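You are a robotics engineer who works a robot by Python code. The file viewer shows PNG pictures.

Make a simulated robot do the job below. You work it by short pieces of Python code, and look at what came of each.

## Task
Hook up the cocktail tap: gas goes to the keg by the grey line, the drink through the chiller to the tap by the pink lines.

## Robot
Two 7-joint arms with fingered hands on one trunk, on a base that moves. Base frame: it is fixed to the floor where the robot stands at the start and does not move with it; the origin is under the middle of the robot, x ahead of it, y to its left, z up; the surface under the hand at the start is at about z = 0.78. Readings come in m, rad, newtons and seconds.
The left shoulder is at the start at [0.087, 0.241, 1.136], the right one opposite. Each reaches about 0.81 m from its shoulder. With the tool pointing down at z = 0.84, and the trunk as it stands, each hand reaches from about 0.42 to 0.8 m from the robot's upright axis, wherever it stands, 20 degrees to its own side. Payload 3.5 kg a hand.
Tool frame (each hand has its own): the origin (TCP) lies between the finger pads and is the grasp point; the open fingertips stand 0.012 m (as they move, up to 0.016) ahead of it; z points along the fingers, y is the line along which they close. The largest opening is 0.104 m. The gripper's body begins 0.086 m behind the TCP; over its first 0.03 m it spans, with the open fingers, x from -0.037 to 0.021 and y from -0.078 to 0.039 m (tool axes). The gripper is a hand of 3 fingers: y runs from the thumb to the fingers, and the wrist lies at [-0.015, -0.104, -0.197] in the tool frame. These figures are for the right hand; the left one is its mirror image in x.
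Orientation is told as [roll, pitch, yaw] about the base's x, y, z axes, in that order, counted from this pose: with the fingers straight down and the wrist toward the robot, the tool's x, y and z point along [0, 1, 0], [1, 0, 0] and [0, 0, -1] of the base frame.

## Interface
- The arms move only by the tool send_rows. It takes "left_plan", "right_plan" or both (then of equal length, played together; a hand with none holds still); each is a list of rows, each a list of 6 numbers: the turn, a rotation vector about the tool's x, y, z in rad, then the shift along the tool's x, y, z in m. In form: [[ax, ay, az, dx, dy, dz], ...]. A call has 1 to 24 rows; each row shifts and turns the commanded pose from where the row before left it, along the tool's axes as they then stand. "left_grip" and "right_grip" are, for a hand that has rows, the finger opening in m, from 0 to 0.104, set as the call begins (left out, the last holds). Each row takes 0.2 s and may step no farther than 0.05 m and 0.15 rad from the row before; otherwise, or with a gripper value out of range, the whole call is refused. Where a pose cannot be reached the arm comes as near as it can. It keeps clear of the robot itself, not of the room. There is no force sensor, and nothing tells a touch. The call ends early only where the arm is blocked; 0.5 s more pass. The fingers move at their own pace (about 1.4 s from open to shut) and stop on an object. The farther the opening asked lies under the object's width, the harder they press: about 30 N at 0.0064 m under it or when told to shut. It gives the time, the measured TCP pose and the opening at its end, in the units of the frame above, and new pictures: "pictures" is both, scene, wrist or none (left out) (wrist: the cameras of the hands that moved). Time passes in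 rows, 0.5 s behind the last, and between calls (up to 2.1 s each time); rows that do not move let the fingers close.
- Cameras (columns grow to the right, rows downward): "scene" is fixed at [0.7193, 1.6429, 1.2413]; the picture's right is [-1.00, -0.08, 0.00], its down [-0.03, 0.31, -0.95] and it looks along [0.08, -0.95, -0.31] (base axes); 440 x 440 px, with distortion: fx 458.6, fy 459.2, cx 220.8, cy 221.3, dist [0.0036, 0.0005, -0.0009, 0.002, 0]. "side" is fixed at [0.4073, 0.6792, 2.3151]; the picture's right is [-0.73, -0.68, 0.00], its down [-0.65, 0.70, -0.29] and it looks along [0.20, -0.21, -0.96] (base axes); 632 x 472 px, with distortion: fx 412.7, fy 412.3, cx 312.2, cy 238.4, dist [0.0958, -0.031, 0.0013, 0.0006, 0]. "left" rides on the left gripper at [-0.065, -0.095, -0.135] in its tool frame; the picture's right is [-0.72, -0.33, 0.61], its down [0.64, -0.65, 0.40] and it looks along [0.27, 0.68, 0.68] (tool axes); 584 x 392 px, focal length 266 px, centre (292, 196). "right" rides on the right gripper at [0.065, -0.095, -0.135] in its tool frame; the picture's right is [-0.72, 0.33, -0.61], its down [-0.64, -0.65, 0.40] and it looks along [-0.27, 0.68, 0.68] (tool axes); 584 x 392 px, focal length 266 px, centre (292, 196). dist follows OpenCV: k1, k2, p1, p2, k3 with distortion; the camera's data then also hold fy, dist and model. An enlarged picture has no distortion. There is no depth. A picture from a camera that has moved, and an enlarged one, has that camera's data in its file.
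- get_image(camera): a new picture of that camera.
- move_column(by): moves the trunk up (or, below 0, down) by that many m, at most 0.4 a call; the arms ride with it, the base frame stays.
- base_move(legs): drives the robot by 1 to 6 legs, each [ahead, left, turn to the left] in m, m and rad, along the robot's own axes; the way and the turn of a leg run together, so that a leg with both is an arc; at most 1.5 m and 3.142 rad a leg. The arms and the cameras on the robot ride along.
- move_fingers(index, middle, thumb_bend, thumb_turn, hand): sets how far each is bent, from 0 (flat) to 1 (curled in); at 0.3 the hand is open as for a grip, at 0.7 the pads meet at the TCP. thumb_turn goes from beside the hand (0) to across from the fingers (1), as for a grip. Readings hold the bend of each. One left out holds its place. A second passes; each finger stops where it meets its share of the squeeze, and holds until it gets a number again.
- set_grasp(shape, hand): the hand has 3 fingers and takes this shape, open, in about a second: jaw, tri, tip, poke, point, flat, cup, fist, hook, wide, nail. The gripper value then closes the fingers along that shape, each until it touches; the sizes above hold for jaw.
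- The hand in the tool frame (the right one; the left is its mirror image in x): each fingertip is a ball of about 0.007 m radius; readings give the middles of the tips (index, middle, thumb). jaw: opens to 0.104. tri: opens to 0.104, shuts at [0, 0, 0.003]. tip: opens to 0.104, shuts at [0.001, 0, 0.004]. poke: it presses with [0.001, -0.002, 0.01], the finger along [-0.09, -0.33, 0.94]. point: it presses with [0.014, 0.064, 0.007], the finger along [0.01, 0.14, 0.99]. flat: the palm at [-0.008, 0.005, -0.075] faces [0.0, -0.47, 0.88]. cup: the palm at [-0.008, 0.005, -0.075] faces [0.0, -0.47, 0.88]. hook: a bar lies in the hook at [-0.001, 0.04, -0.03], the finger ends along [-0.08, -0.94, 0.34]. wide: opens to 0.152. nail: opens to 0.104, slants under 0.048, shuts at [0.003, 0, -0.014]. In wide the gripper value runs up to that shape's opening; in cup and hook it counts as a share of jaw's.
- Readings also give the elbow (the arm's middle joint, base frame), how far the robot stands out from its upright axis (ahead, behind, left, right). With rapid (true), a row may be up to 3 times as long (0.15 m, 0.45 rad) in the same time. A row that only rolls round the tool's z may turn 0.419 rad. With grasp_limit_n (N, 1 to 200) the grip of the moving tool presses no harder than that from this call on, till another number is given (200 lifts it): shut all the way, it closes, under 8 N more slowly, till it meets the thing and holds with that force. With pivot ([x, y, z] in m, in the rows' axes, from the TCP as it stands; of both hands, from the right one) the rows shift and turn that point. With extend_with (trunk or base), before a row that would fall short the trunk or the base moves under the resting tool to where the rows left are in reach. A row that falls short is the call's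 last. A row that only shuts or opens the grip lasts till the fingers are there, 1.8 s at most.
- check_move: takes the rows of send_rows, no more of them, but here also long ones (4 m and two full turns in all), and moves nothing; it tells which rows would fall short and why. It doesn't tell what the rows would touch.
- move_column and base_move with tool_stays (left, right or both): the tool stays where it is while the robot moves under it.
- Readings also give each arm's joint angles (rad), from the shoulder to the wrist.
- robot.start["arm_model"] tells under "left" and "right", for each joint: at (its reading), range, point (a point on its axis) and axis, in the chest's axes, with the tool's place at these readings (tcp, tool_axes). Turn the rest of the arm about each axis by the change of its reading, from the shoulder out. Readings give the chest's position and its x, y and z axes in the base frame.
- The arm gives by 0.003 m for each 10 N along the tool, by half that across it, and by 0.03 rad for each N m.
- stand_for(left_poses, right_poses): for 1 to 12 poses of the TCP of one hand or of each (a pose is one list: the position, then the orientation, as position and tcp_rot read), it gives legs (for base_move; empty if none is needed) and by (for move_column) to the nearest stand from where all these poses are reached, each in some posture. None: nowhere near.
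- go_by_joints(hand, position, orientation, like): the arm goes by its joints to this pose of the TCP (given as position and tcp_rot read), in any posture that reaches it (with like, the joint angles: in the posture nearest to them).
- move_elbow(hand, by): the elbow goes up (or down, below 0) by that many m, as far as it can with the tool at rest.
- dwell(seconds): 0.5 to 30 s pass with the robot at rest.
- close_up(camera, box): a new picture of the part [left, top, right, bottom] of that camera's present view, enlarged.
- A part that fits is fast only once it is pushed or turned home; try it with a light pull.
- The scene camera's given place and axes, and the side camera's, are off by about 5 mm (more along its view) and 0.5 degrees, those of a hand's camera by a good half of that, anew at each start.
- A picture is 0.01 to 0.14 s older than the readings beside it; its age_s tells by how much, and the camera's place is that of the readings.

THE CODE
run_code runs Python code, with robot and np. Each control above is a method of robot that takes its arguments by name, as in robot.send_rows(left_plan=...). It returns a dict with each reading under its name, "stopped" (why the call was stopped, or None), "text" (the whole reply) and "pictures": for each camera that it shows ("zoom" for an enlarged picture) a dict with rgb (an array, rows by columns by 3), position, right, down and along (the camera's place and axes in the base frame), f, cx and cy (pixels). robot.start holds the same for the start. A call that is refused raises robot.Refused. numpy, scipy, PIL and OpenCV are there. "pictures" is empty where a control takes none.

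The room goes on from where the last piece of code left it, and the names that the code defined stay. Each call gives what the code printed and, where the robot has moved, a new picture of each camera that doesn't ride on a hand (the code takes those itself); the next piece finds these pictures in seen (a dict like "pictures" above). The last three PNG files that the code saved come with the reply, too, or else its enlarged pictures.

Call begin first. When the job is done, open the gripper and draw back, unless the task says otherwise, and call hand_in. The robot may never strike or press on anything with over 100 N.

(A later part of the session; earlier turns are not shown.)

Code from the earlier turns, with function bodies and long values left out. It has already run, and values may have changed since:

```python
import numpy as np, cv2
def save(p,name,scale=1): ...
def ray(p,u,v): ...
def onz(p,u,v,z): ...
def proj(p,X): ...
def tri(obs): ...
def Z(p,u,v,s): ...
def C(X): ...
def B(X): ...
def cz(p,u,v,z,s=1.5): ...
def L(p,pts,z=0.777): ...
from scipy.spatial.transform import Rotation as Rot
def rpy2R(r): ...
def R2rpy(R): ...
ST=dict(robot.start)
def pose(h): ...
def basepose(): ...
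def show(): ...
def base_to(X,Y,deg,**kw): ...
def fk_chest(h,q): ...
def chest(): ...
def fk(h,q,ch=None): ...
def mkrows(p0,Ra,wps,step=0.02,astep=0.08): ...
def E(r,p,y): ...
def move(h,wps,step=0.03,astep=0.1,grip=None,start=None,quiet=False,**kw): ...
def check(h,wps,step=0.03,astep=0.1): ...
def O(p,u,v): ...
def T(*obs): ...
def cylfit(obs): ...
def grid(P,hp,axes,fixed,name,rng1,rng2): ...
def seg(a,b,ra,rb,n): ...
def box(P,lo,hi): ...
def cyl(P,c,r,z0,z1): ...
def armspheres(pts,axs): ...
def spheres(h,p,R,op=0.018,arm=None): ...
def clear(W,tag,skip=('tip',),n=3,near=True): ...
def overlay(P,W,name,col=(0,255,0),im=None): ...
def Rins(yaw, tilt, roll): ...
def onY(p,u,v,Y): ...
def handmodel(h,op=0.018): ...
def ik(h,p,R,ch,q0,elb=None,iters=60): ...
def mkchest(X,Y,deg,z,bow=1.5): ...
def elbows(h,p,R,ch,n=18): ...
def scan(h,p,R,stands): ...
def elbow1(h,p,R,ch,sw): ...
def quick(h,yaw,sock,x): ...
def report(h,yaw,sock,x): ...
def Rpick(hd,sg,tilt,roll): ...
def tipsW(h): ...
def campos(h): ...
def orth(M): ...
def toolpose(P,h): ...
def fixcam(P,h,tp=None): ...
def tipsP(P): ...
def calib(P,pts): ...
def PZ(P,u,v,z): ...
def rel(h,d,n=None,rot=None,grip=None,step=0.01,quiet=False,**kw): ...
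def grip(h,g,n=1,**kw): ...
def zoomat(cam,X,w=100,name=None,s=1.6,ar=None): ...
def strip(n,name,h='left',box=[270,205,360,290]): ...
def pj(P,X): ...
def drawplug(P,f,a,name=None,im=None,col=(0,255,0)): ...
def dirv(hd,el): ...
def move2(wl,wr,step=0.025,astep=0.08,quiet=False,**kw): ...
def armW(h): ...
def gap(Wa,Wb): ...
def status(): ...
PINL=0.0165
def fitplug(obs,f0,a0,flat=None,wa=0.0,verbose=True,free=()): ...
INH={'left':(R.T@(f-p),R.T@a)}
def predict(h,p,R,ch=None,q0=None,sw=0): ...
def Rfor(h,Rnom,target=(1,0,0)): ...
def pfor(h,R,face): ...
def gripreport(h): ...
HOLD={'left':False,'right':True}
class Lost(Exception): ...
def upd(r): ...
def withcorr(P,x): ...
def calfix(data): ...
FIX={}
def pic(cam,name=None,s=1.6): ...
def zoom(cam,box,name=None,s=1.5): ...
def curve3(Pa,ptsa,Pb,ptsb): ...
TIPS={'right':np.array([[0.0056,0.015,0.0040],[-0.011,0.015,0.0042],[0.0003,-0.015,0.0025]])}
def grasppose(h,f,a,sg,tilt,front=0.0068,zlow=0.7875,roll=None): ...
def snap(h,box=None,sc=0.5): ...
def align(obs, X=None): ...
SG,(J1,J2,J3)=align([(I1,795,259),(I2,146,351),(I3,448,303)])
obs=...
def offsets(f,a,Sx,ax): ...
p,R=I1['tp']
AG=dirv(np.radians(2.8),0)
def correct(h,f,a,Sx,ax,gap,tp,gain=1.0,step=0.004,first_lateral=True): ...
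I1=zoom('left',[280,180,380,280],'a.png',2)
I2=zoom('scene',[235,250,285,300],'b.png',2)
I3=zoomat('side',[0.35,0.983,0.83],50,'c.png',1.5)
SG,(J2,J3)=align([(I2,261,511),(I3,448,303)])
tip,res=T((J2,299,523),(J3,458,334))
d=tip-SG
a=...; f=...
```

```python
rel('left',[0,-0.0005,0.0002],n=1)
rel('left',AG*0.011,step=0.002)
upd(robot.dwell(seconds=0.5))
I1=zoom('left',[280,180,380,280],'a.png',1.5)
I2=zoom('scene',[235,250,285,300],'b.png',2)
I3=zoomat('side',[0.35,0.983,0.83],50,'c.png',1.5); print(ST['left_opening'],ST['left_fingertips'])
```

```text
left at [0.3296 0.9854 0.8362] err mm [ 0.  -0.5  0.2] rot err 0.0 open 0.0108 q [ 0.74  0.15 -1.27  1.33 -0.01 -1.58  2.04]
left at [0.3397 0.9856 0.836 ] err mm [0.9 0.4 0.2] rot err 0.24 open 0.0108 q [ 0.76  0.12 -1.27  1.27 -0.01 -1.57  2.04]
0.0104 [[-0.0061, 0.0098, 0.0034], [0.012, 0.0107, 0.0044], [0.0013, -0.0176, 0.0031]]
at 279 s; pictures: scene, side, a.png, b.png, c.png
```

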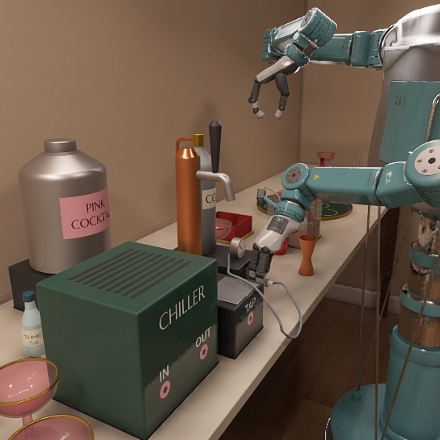

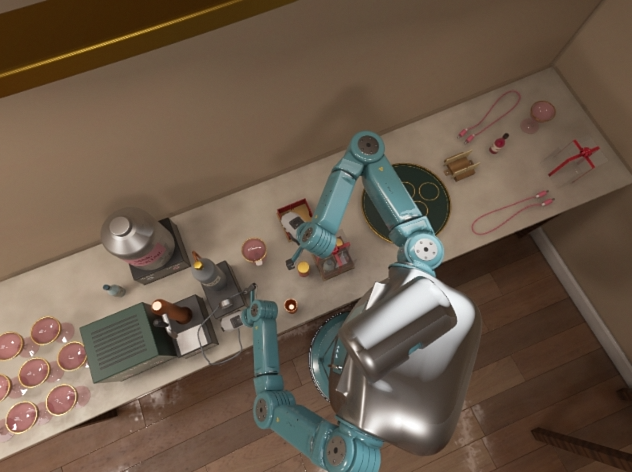

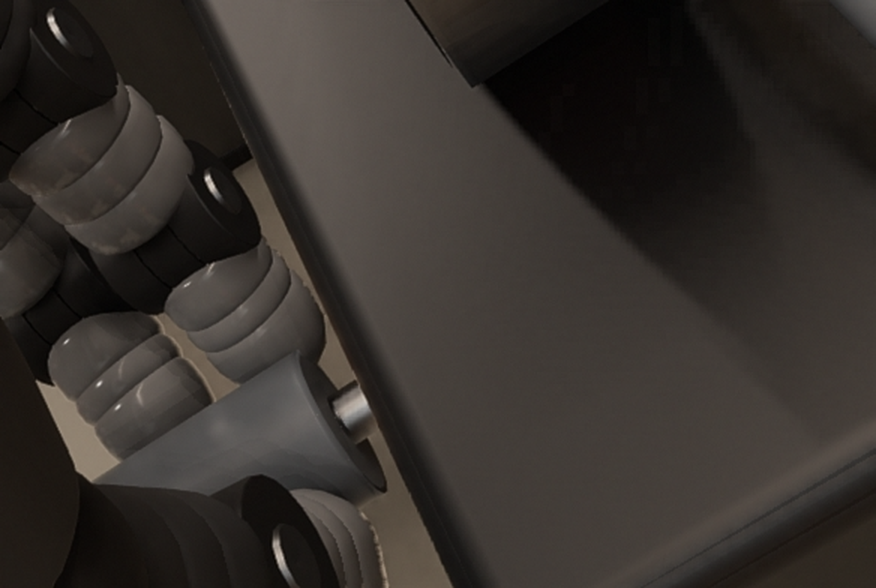

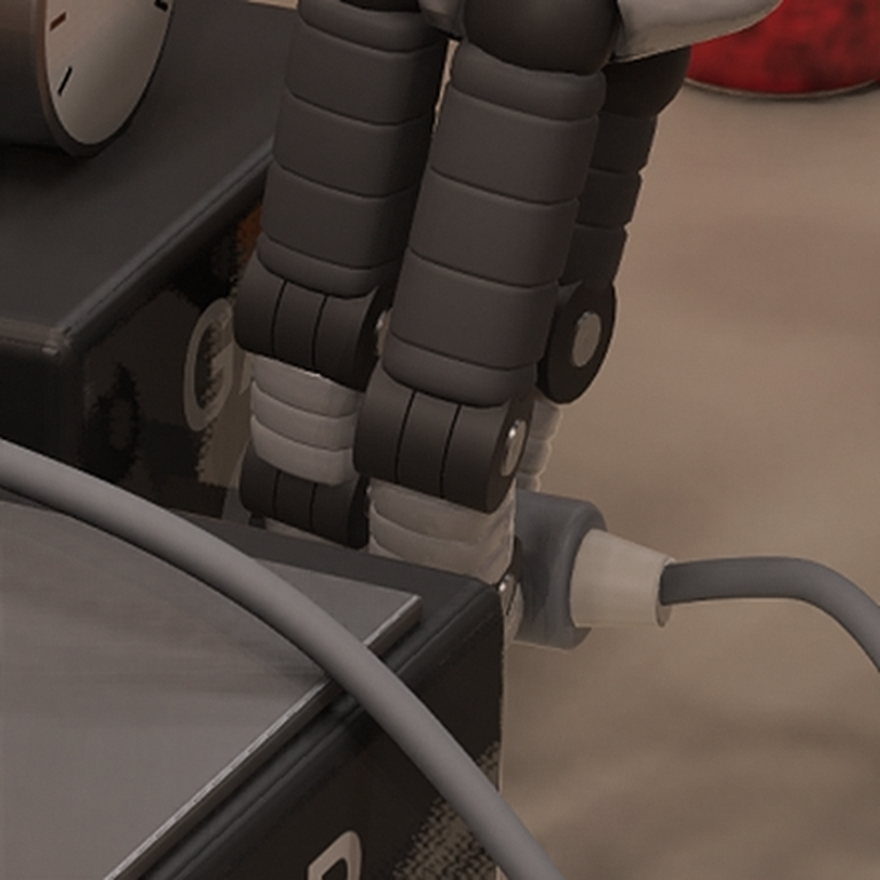

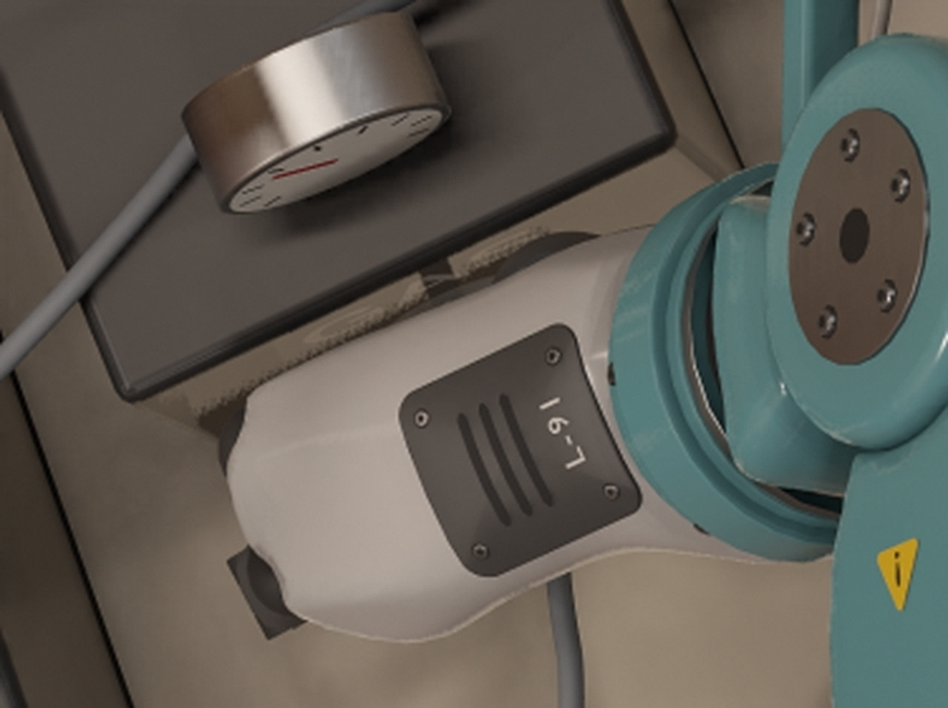

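```python
def depth(P,u,v,Sx,ax):
    # how far the plug's face is from the socket, from the relief's end seen in P
    o,d=ray(*O(P,u,v)); o=C(o); d=C(d); A=np.c_[ax,-d]; t=np.linalg.lstsq(A,o-Sx,rcond=None)[0]; return -(t[0]+0.039)*1000,np.linalg.norm(Sx+ax*t[0]-o-d*t[1])*1000
shiftS=J2['position']-withcorr(J2,FIX['scene'])['position']
def sh(P,s): Q=dict(P); Q['position']=P['position']+s; return Q
print(depth(sh(I2,shiftS),664,592,SG,AG))
rel('left',AG*0.008,step=0.002)
upd(robot.dwell(seconds=0.5))
I1=zoom('left',[280,180,380,280],'a.png',1.5)
I2=zoom('scene',[235,250,285,300],'b.png',2)
I3=zoomat('side',[0.35,0.983,0.83],50,'c.png',1.5); print(ST['left_opening'],ST['left_fingertips'])
```

```text
(np.float64(12.715086135317675), np.float64(0.09266928911189139))
left at [0.346  0.9875 0.8366] err mm [ 1.8 -1.9 -0.5] rot err 0.38 open 0.0093 q [ 0.77  0.09 -1.26  1.23 -0.01 -1.56  2.03]
0.0093 [[-0.0061, 0.0098, 0.0034], [0.0104, 0.0108, 0.004], [0.0017, -0.0174, 0.0028]]
at 280 s; pictures: scene, side, a.png, b.png, c.png
```

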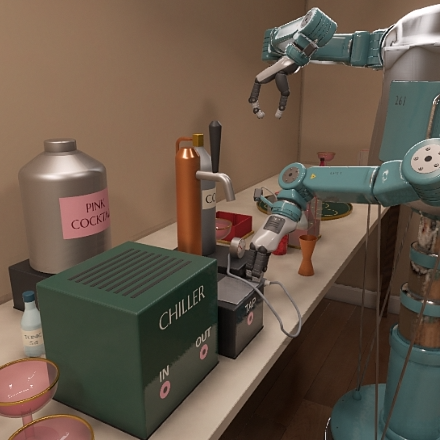

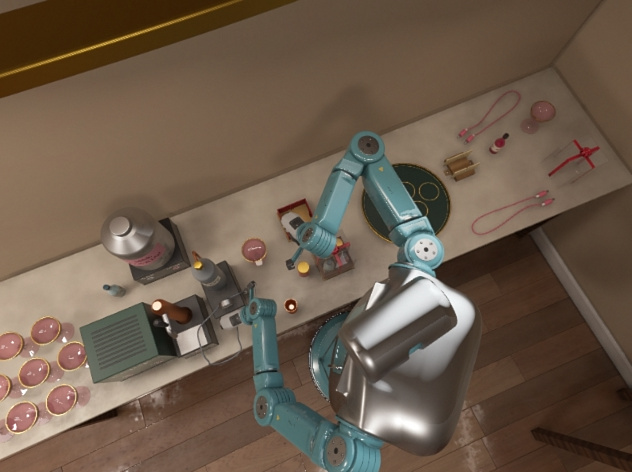

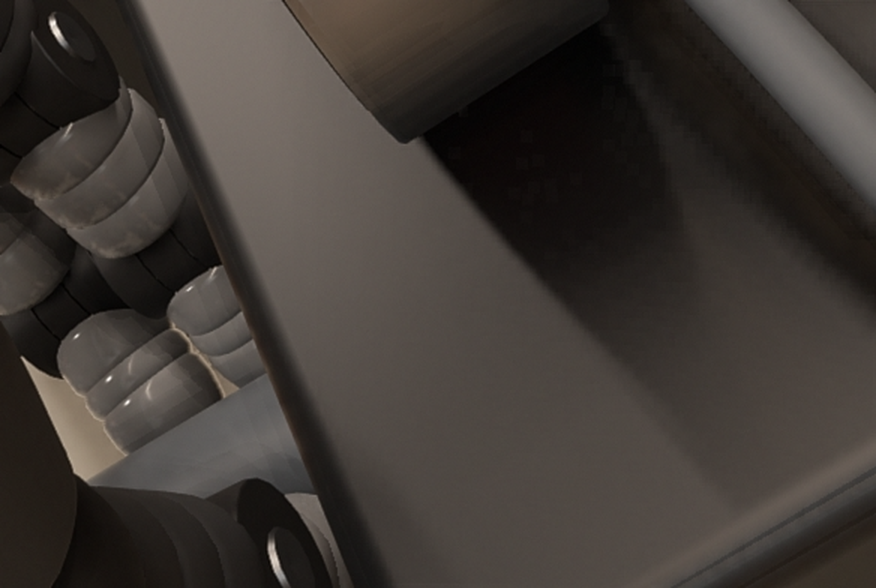

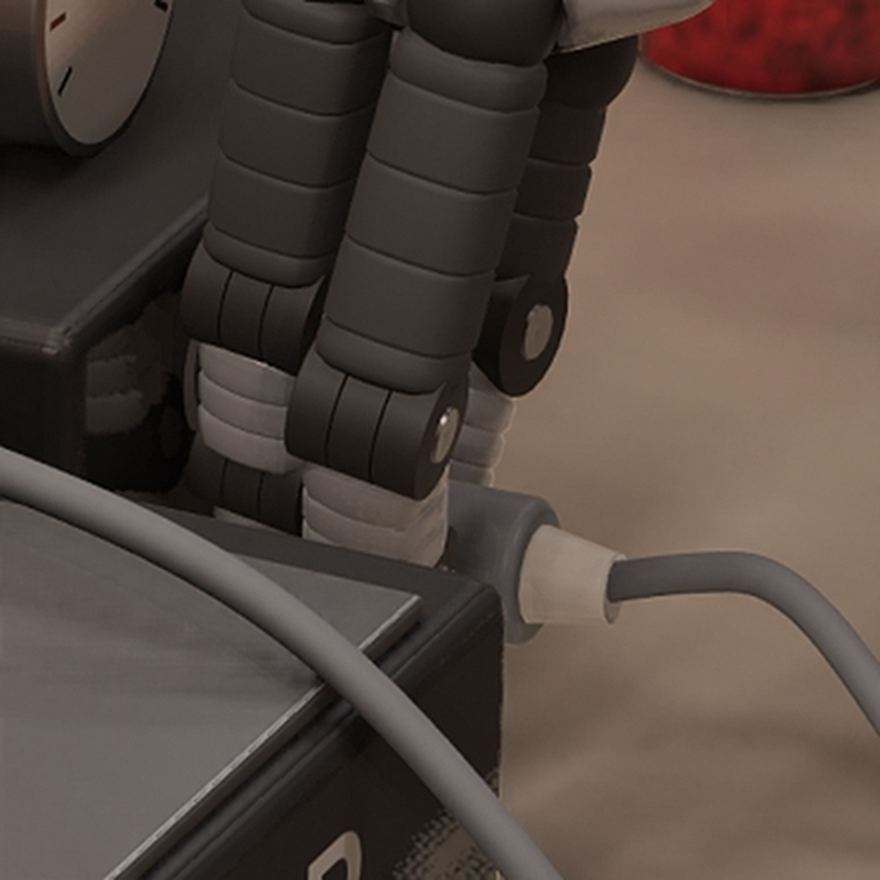

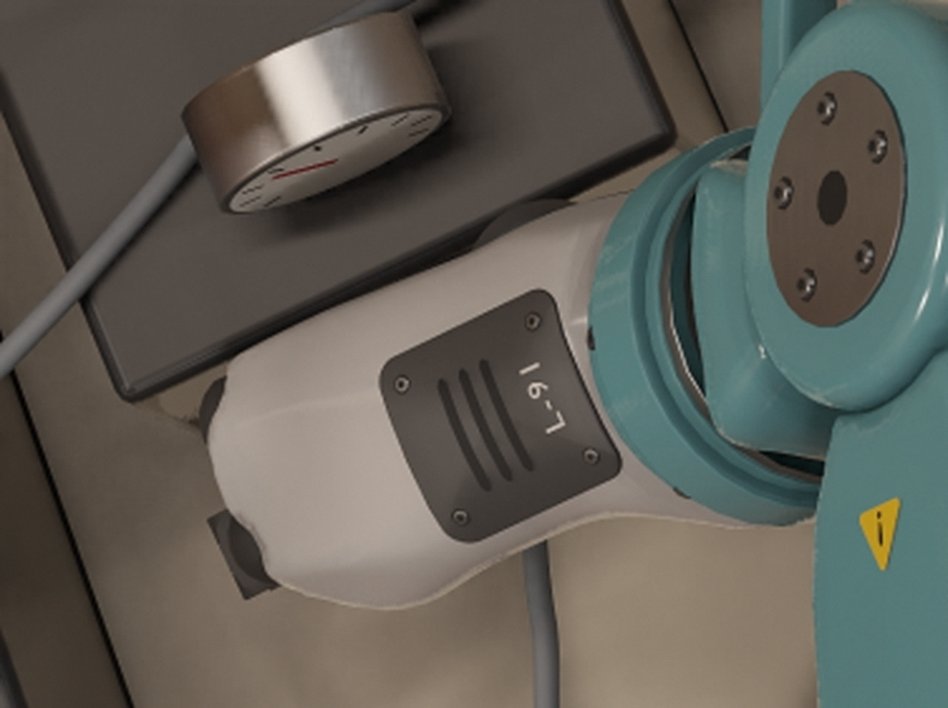

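```python
print(depth(sh(I2,shiftS),615,588,SG,AG))
HOLD['left']=False
rel('left',-AG*0.001,n=1,quiet=True)
grip('left',0.026)
rel('left',-AG*0.008+[0,0,-0.002],step=0.002)
upd(robot.dwell(seconds=0.5))
I1=zoom('left',[270,190,370,290],'a.png',2)
I2=zoom('scene',[235,250,285,300],'b.png',2); print(tipsW('left'))
```

```text
(np.float64(6.682847062375777), np.float64(0.7581832980743548))
left open 0.0245 tips [[-0.0065, 0.0197, 0.0043], [0.0115, 0.0198, 0.0029], [0.0014, -0.0226, 0.0026]] bend [0.6, 0.6, 0.6, 1.0]
left at [0.3403 0.9861 0.835 ] err mm [-0.   1.1  0.1] rot err 0.0 open 0.0247 q [ 0.75  0.11 -1.26  1.26 -0.02 -1.56  2.03]
[[0.3459 1.0063 0.833  0.007 ]
 [0.3279 1.0053 0.8312 0.007 ]
 [0.342  0.9654 0.8311 0.007 ]]
at 284 s; pictures: scene, side, a.png, b.png
```

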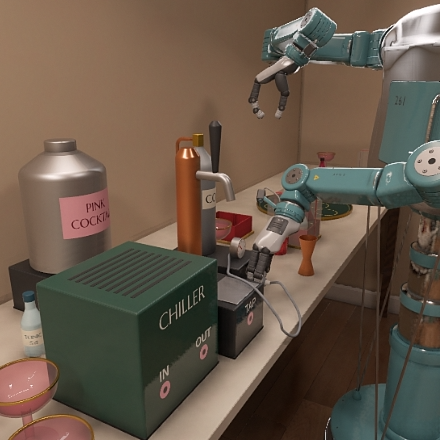

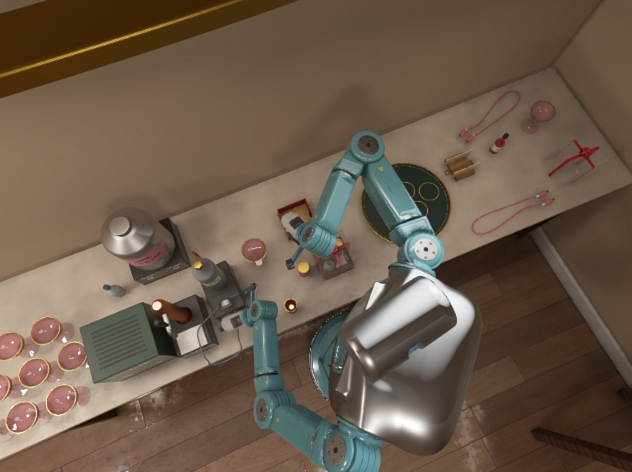

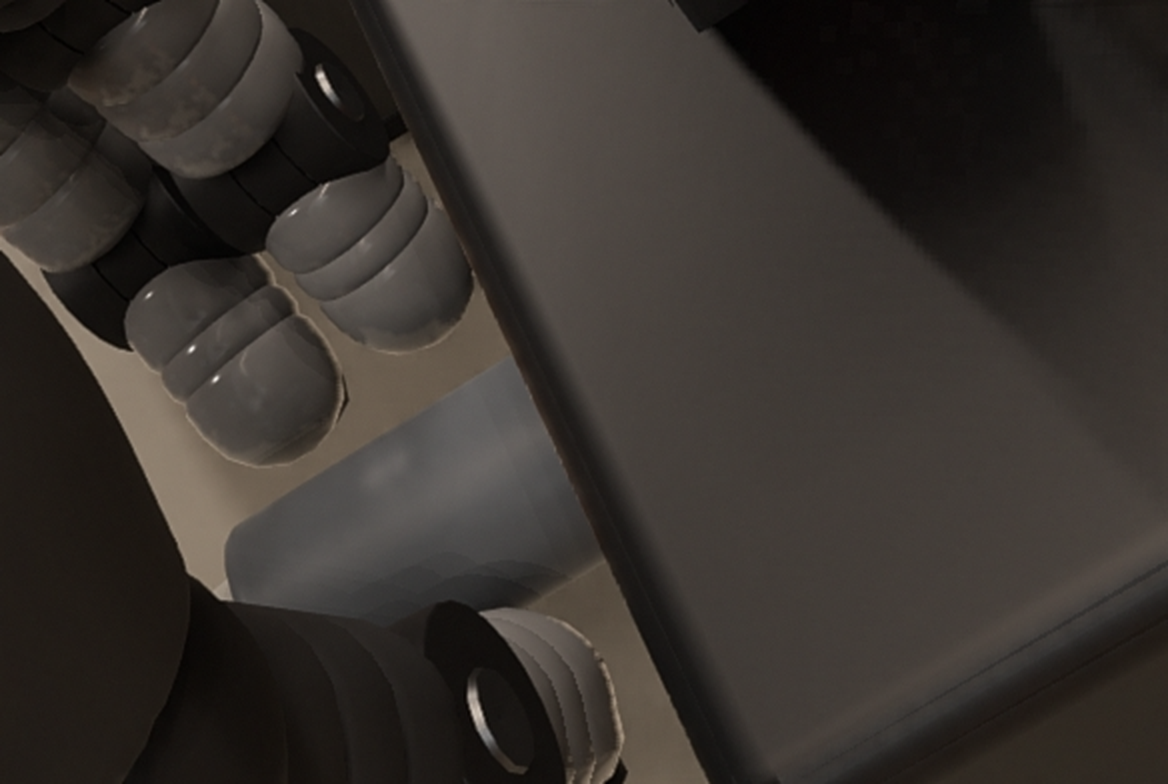

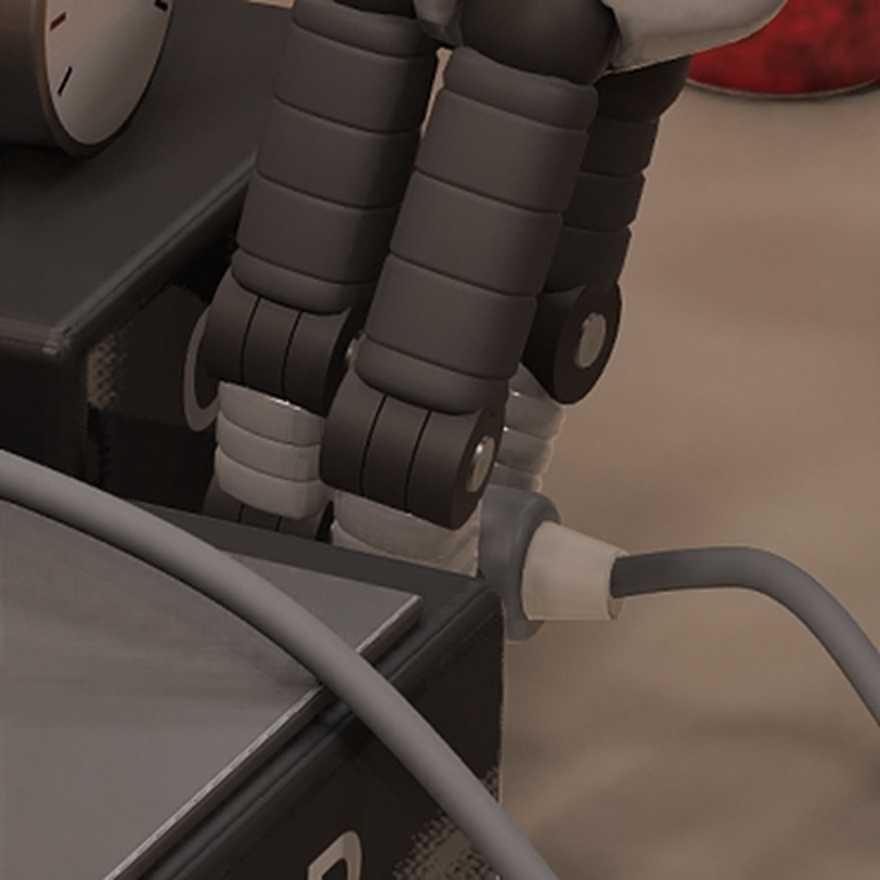

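```python
rel('left',[0.0005,-0.0018,-0.001],n=1,quiet=True)
grip('left',0.0,grasp_limit_n=16)
I2a=zoom('scene',[235,250,285,300],None,2)
rel('left',AG*0.0085,step=0.0015)
upd(robot.dwell(seconds=0.5))
I1=zoom('left',[250,190,350,290],'a.png',1.5)
I2=zoom('scene',[235,250,285,300],'b.png',2); print(tipsW('left'),ST['left_opening'])
I3=zoomat('side',[0.35,0.983,0.83],50,'c.png',1.5)
```

```text
left open 0.0128 tips [[-0.0063, 0.0125, 0.0038], [0.0116, 0.0134, 0.0041], [0.001, -0.0149, 0.0037]] bend [0.66, 0.66, 0.64, 1.0]
left at [0.3426 0.9864 0.8326] err mm [ 5.7 -1.7  0.7] rot err 0.75 open 0.0117 q [ 0.76  0.09 -1.26  1.22 -0.01 -1.55  2.03]
[[0.3484 0.9979 0.8304 0.007 ]
 [0.3303 0.9986 0.827  0.007 ]
 [0.3414 0.9711 0.8284 0.007 ]] 0.0118
at 288 s; pictures: scene, side, a.png, b.png, c.png
```

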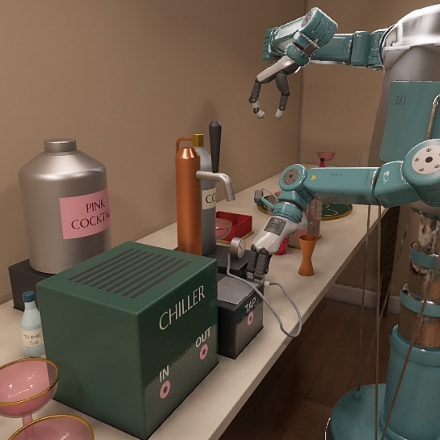

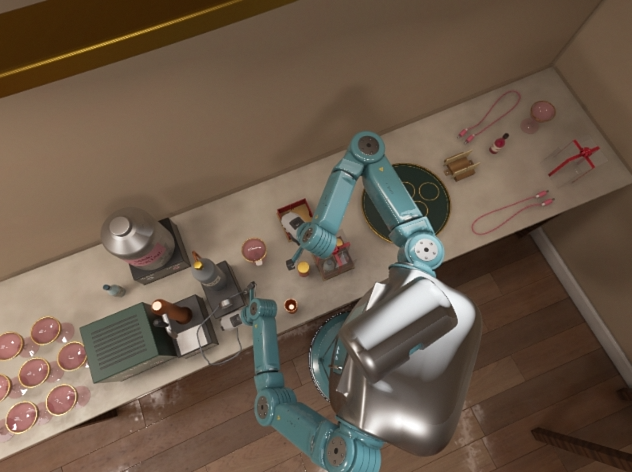

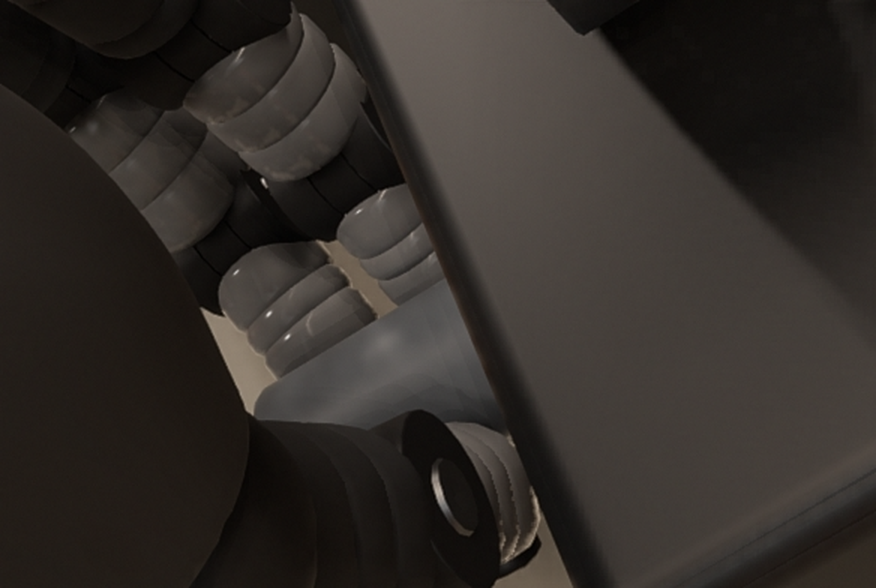

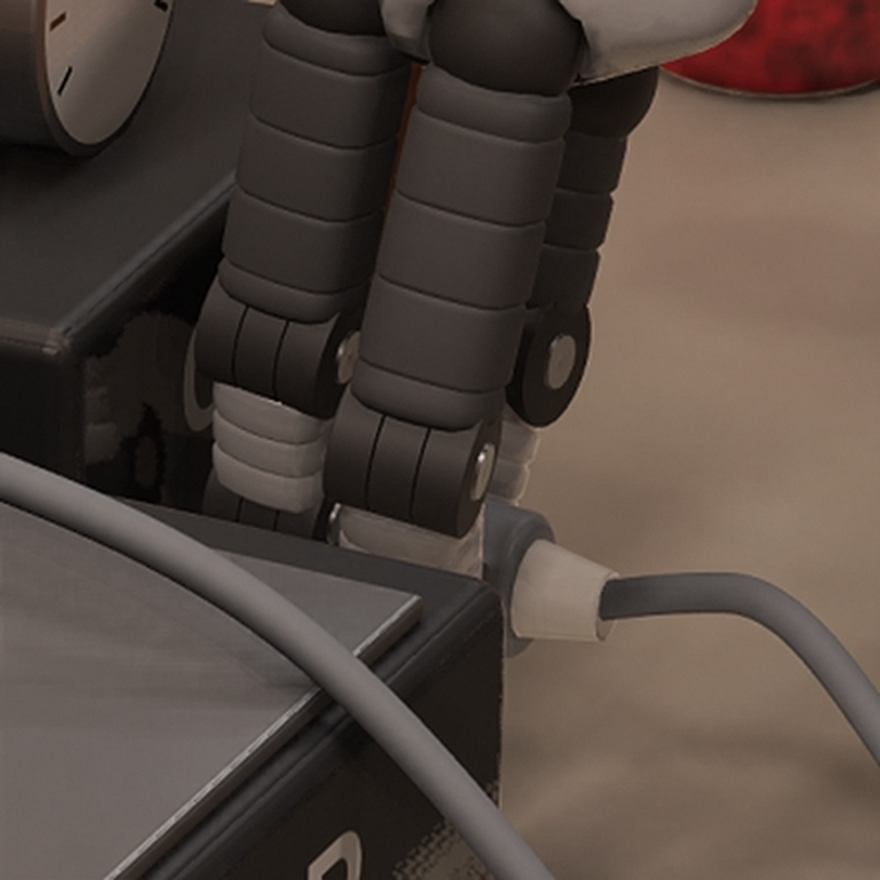

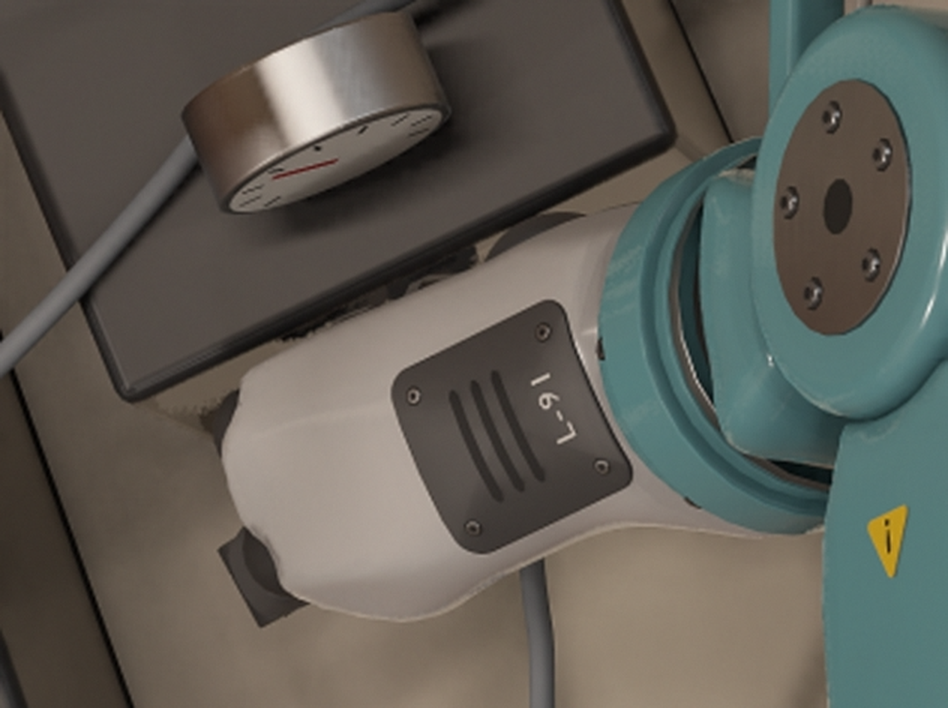

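```python
rel('left',-AG*0.006+[0,0,0.001],step=0.002)
grip('left',0.03)
RV=Rpick(2.8,1,35,0)
p,R=pose('left')
move('left',[(p+[-0.004,0,0.03],R),([0.30,0.99,0.885],RV)],step=0.008)
upd(robot.dwell(seconds=0.5))
I1=zoomat('left',[0.345,0.983,0.83],130,'a.png',2)
I2=zoom('scene',[235,250,285,300],'b.png',2)
I3=zoomat('side',[0.35,0.983,0.83],50,'c.png',1.5)
```

```text
left at [0.3425 0.9839 0.8335] err mm [-5.7  2.2  0.1] rot err 0.58 open 0.0111 q [ 0.75  0.1  -1.26  1.25 -0.02 -1.56  2.03]
left open 0.0276 tips [[-0.0056, 0.0214, 0.0044], [0.0109, 0.0223, 0.0035], [-0.0003, -0.0237, 0.0028]] bend [0.59, 0.59, 0.59, 1.0]
left at [0.3017 0.9885 0.8846] err mm [-1.7  1.5  0.4] rot err 0.47 open 0.0278 q [ 0.59  0.48 -1.24  1.81 -0.2  -1.4   2.32]
at 293 s; pictures: scene, side, a.png, b.png, c.png
```

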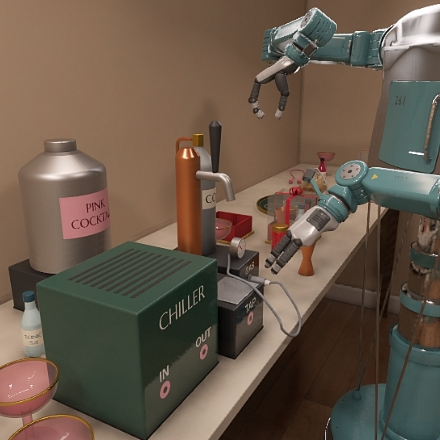

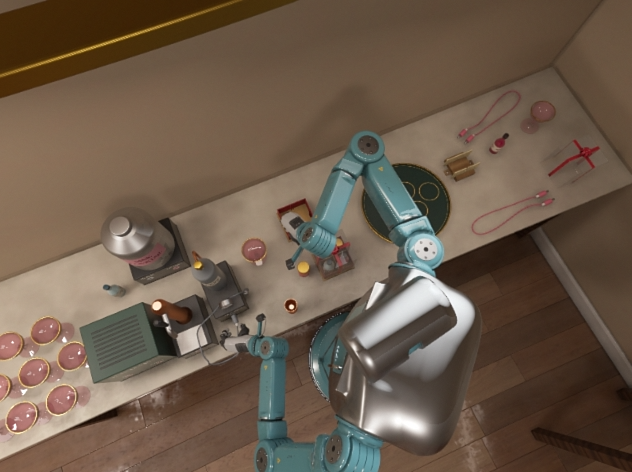

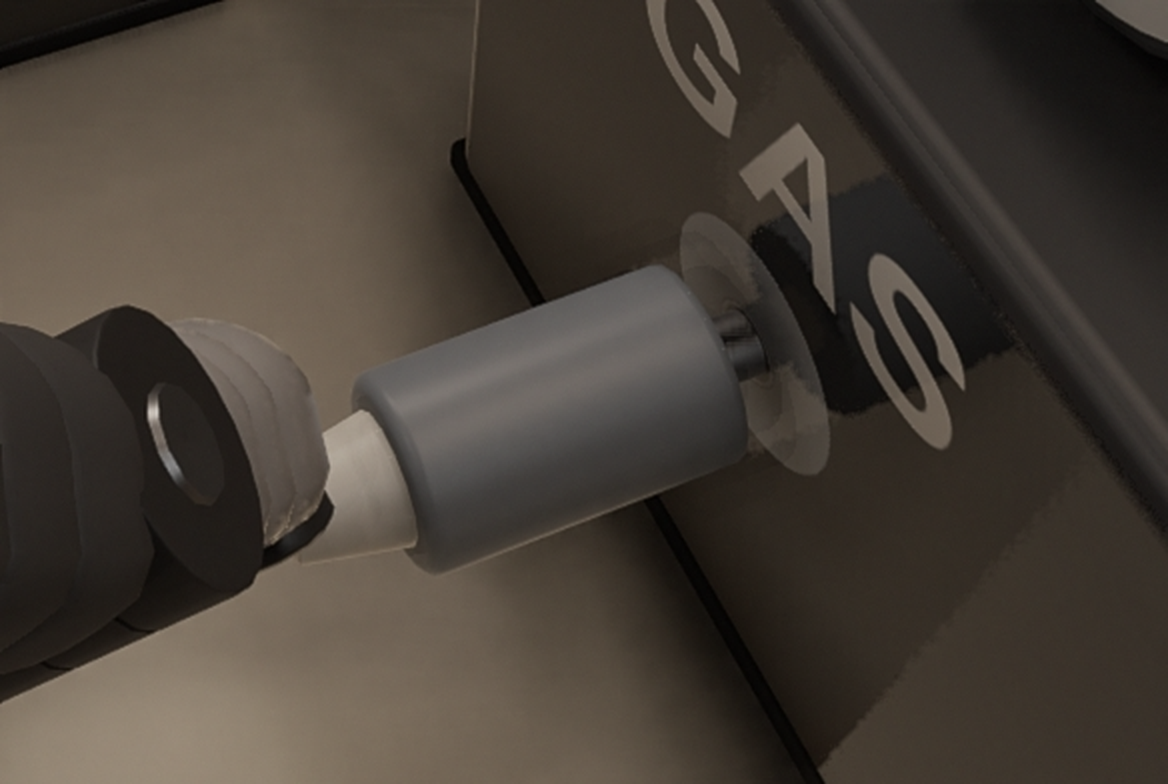

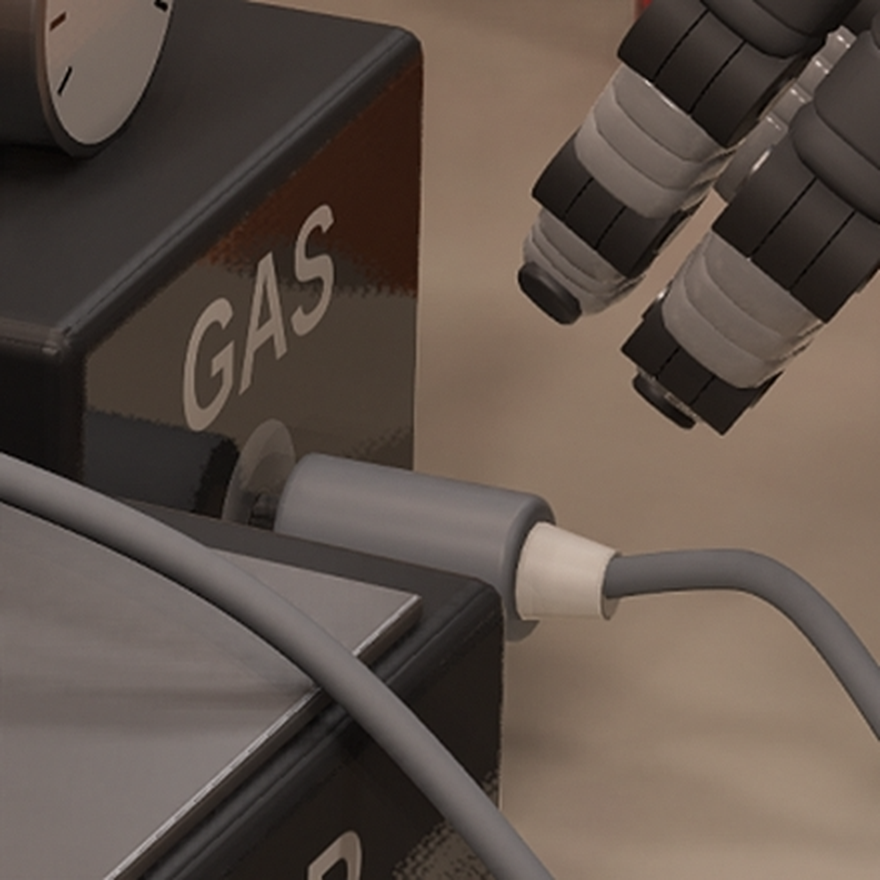

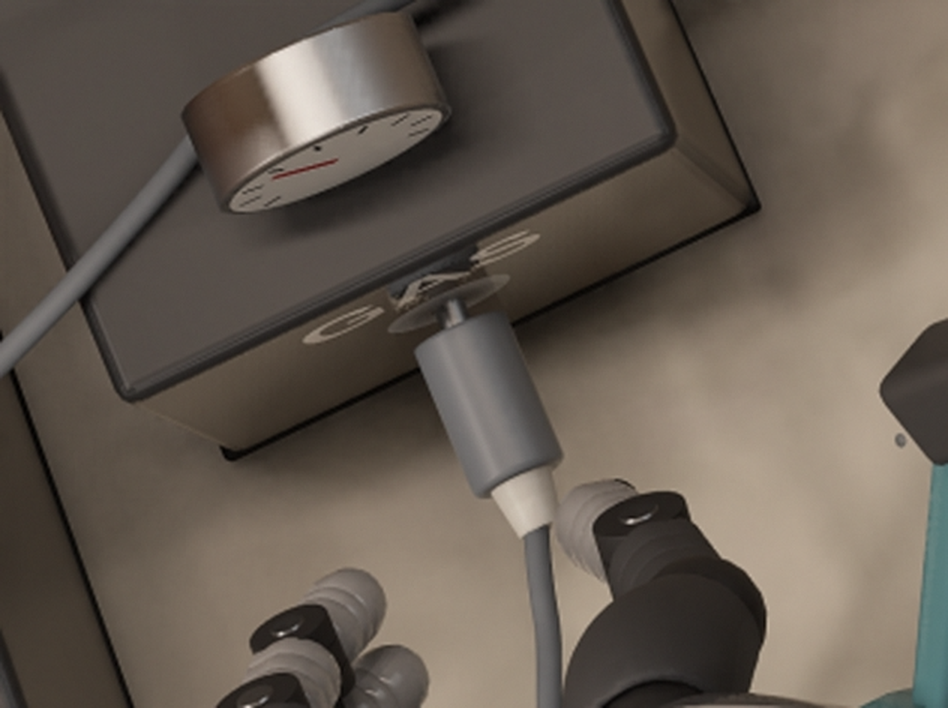

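```python
print(depth(sh(I2,shiftS),610,584,SG,AG))
RGi=Rpick(2.8,1,14,-5)
fG=SG-AG*0.006
pG=grasppose('left',[fG[0],fG[1],0],AG,1,14,front=0.0085,roll=-5)[0]; pG[2]=0.8305-(TIPS['left']@RGi.T)[:,2].mean()+0.0003; print(pG)
move('left',[(pG+[-0.003,0,0.03],RGi),(pG,RGi)],step=0.008)
upd(robot.dwell(seconds=0.5)); print(tipsW('left'))
def track(P,tmpl):
    g=cv2.cvtColor(P['rgb'],cv2.COLOR_RGB2GRAY); m=cv2.matchTemplate(g,tmpl[0],cv2.TM_CCOEFF_NORMED); _,s,_,l=cv2.minMaxLoc(m)
    x,y=l; dx=0.5*(m[y,x-1]-m[y,x+1])/(m[y,x-1]-2*m[y,x]+m[y,x+1]); dy=0.5*(m[y-1,x]-m[y+1,x])/(m[y-1,x]-2*m[y,x]+m[y+1,x])
    return (x+dx+tmpl[1][0]+0.5)*P['_s']-0.5,(y+dy+tmpl[1][1]+0.5)*P['_s']-0.5,s
def mktmpl(P,u,v,box):
    s=P['_s']; l,t,r,b=[int(x/s) for x in box]; g=cv2.cvtColor(P['rgb'],cv2.COLOR_RGB2GRAY)
    return g[t:b,l:r].copy(),((u+0.5)/s-0.5-l,(v+0.5)/s-0.5-t)
TG=mktmpl(I2,610,584,[520,505,640,635])
def probe(tag=''):
    P=zoom('scene',[235,250,285,300],None,2); u,v,s=track(P,TG); print(tag,'px',round(u,1),round(v,1),round(s,2),'gap,off',np.round(depth(sh(P,shiftS),u,v,SG,AG),2),'tcp',pose('left')[0],ST['left_opening']); return P
probe('open')
grip('left',0.0,grasp_limit_n=16); probe('closed')
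for i in range(2):
    rel('left',-AG*0.0015,n=2,quiet=True); P=probe('pull %d'%i)
save(P,'a.png',2)
```

```text
(np.float64(5.984889756385795), np.float64(0.4107085844800418))
roll -5 tips z [0.7917 0.7875 0.7893] along [-0.0085 -0.0246 -0.014 ]
[0.3403 0.9827 0.8342]
left at [0.3405 0.9825 0.8349] err mm [-0.2  0.3 -0.7] rot err 0.18 open 0.0278 q [ 0.73  0.14 -1.3   1.32 -0.08 -1.53  2.09]
[[0.346  1.0044 0.8339 0.007 ]
 [0.3297 1.0047 0.8308 0.007 ]
 [0.3426 0.9595 0.8294 0.007 ]]
open px 610.0 583.8 0.9 gap,off [5.98 0.38] tcp [0.3406 0.9825 0.8349] 0.0278
left open 0.0122 tips [[-0.0067, 0.0126, 0.004], [0.0103, 0.0126, 0.0034], [0.0002, -0.0129, 0.0034]] bend [0.65, 0.65, 0.65, 1.0]
closed px 616.1 585.8 0.83 gap,off [6.77 0.48] tcp [0.3403 0.9827 0.8347] 0.0122
pull 0 px 617.5 584.0 0.79 gap,off [6.9  0.24] tcp [0.3404 0.9824 0.8347] 0.0116
pull 1 px 618.2 584.2 0.79 gap,off [6.98 0.25] tcp [0.34   0.9822 0.8347] 0.0116
at 298 s; pictures: scene, side, a.png
```

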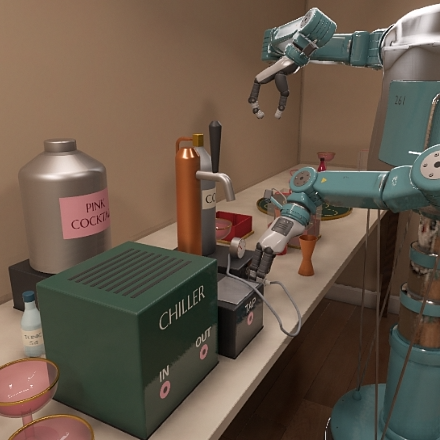

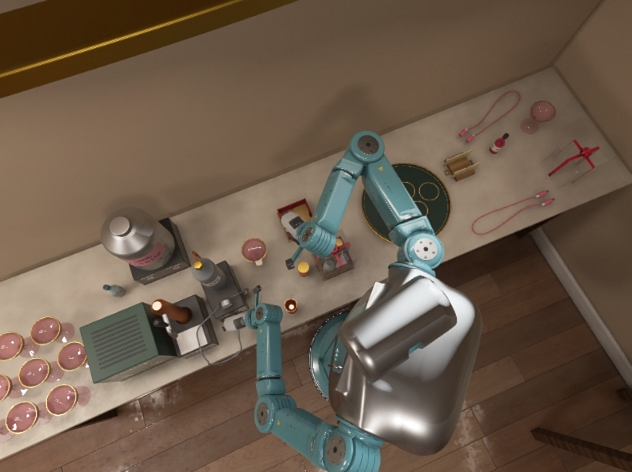

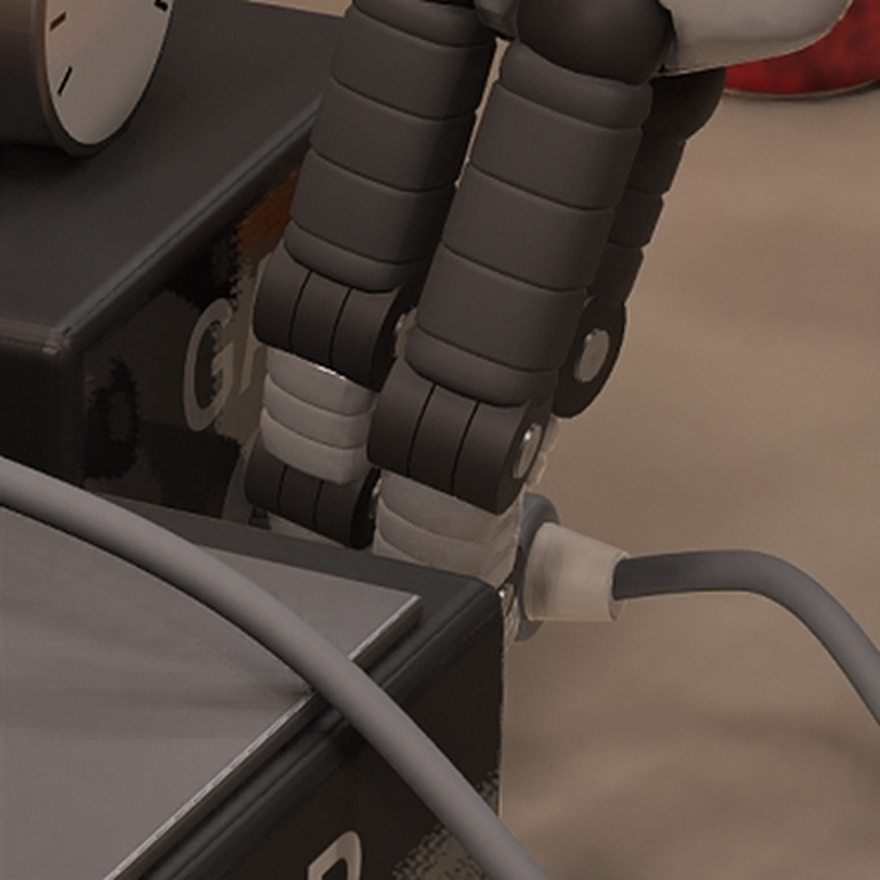

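```python
for i in range(2):
    rel('left',-AG*0.0015,n=2,quiet=True); P=probe('pull %d'%(i+2))
save(P,'a.png',2); print(ST['left_fingertips'])
```

```text
pull 2 px 635.8 585.8 0.78 gap,off [9.16 0.02] tcp [0.3376 0.9824 0.8328] 0.0115
pull 3 px 647.6 596.5 0.76 gap,off [10.83  0.99] tcp [0.3358 0.9812 0.834 ] 0.0115
[[-0.0062, 0.0141, 0.0039], [0.0108, 0.0128, 0.0043], [-0.001, -0.0142, 0.0026]]
at 299 s; pictures: scene, side, a.png
```

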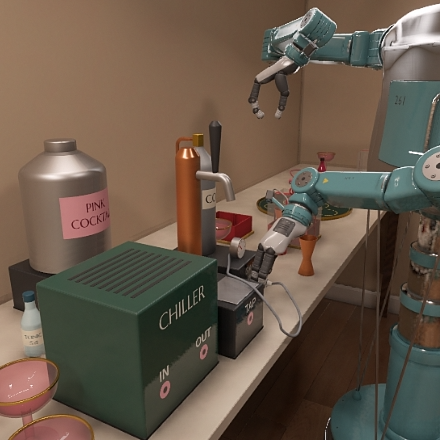

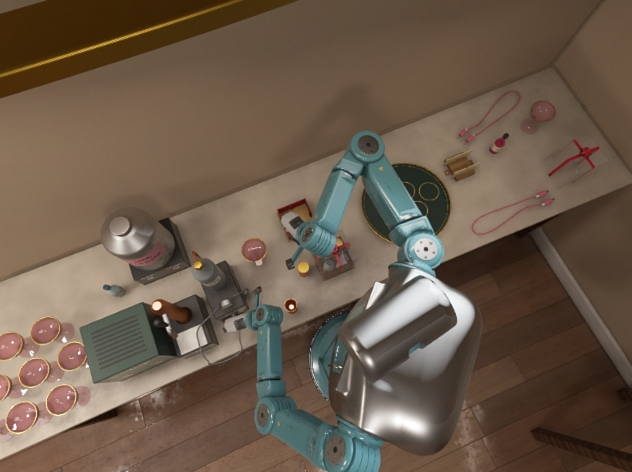

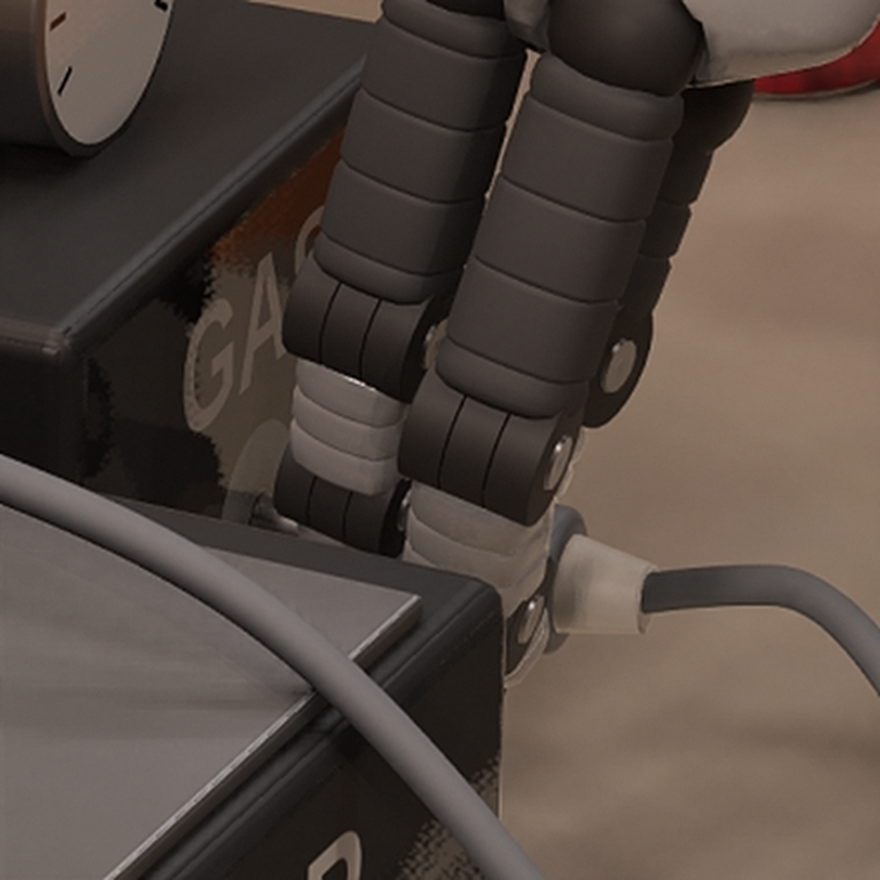

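```python
grip('left',0.0,n=2,grasp_limit_n=24); probe('24N')
tot=0
for i in range(8):
    d=0.003 if i<2 else 0.002; tot+=d
    rel('left',AG*d,n=2,quiet=True); P=probe('push %.0f'%(tot*1000))
    u,v,s=track(P,TG)
    if depth(sh(P,shiftS),u,v,SG,AG)[0]<1.0: break
save(P,'a.png',2); print(ST['left_fingertips'],np.degrees(R2rpy(pose('left')[1])))
I3=zoomat('side',[0.35,0.983,0.83],50,'c.png',1.5)
```

```text
left open 0.011 tips [[-0.0052, 0.012, 0.0036], [0.0113, 0.0117, 0.0042], [0.0004, -0.0144, 0.0034]] bend [0.67, 0.66, 0.65, 1.0]
24N px 652.2 598.4 0.79 gap,off [11.43  1.1 ] tcp [0.3357 0.9814 0.834 ] 0.011
push 3 px 651.9 600.4 0.81 gap,off [11.44  1.33] tcp [0.336  0.9815 0.8339] 0.0106
push 6 px 638.2 600.4 0.83 gap,off [9.77 1.66] tcp [0.3384 0.9816 0.8347] 0.0106
push 8 px 623.4 588.9 0.83 gap,off [7.72 0.66] tcp [0.3404 0.9832 0.835 ] 0.0106
push 10 px 615.5 592.9 0.8 gap,off [6.85 1.31] tcp [0.341  0.9844 0.8357] 0.0106
push 12 px 610.5 599.3 0.85 gap,off [6.39 2.16] tcp [0.3415 0.9837 0.8337] 0.0103
push 14 px 604.6 599.4 0.86 gap,off [5.68 2.31] tcp [0.3427 0.984  0.834 ] 0.0102
push 16 px 599.1 597.9 0.86 gap,off [4.97 2.27] tcp [0.3441 0.9842 0.8332] 0.0103
push 18 px 595.6 597.6 0.88 gap,off [4.53 2.32] tcp [0.3451 0.9844 0.8354] 0.0103
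[[-0.0052, 0.012, 0.0036], [0.0105, 0.0129, 0.0038], [0.0034, -0.0138, 0.0026]] [-13.5218  -4.8128  92.9976]
at 305 s; pictures: scene, side, a.png, c.png
```

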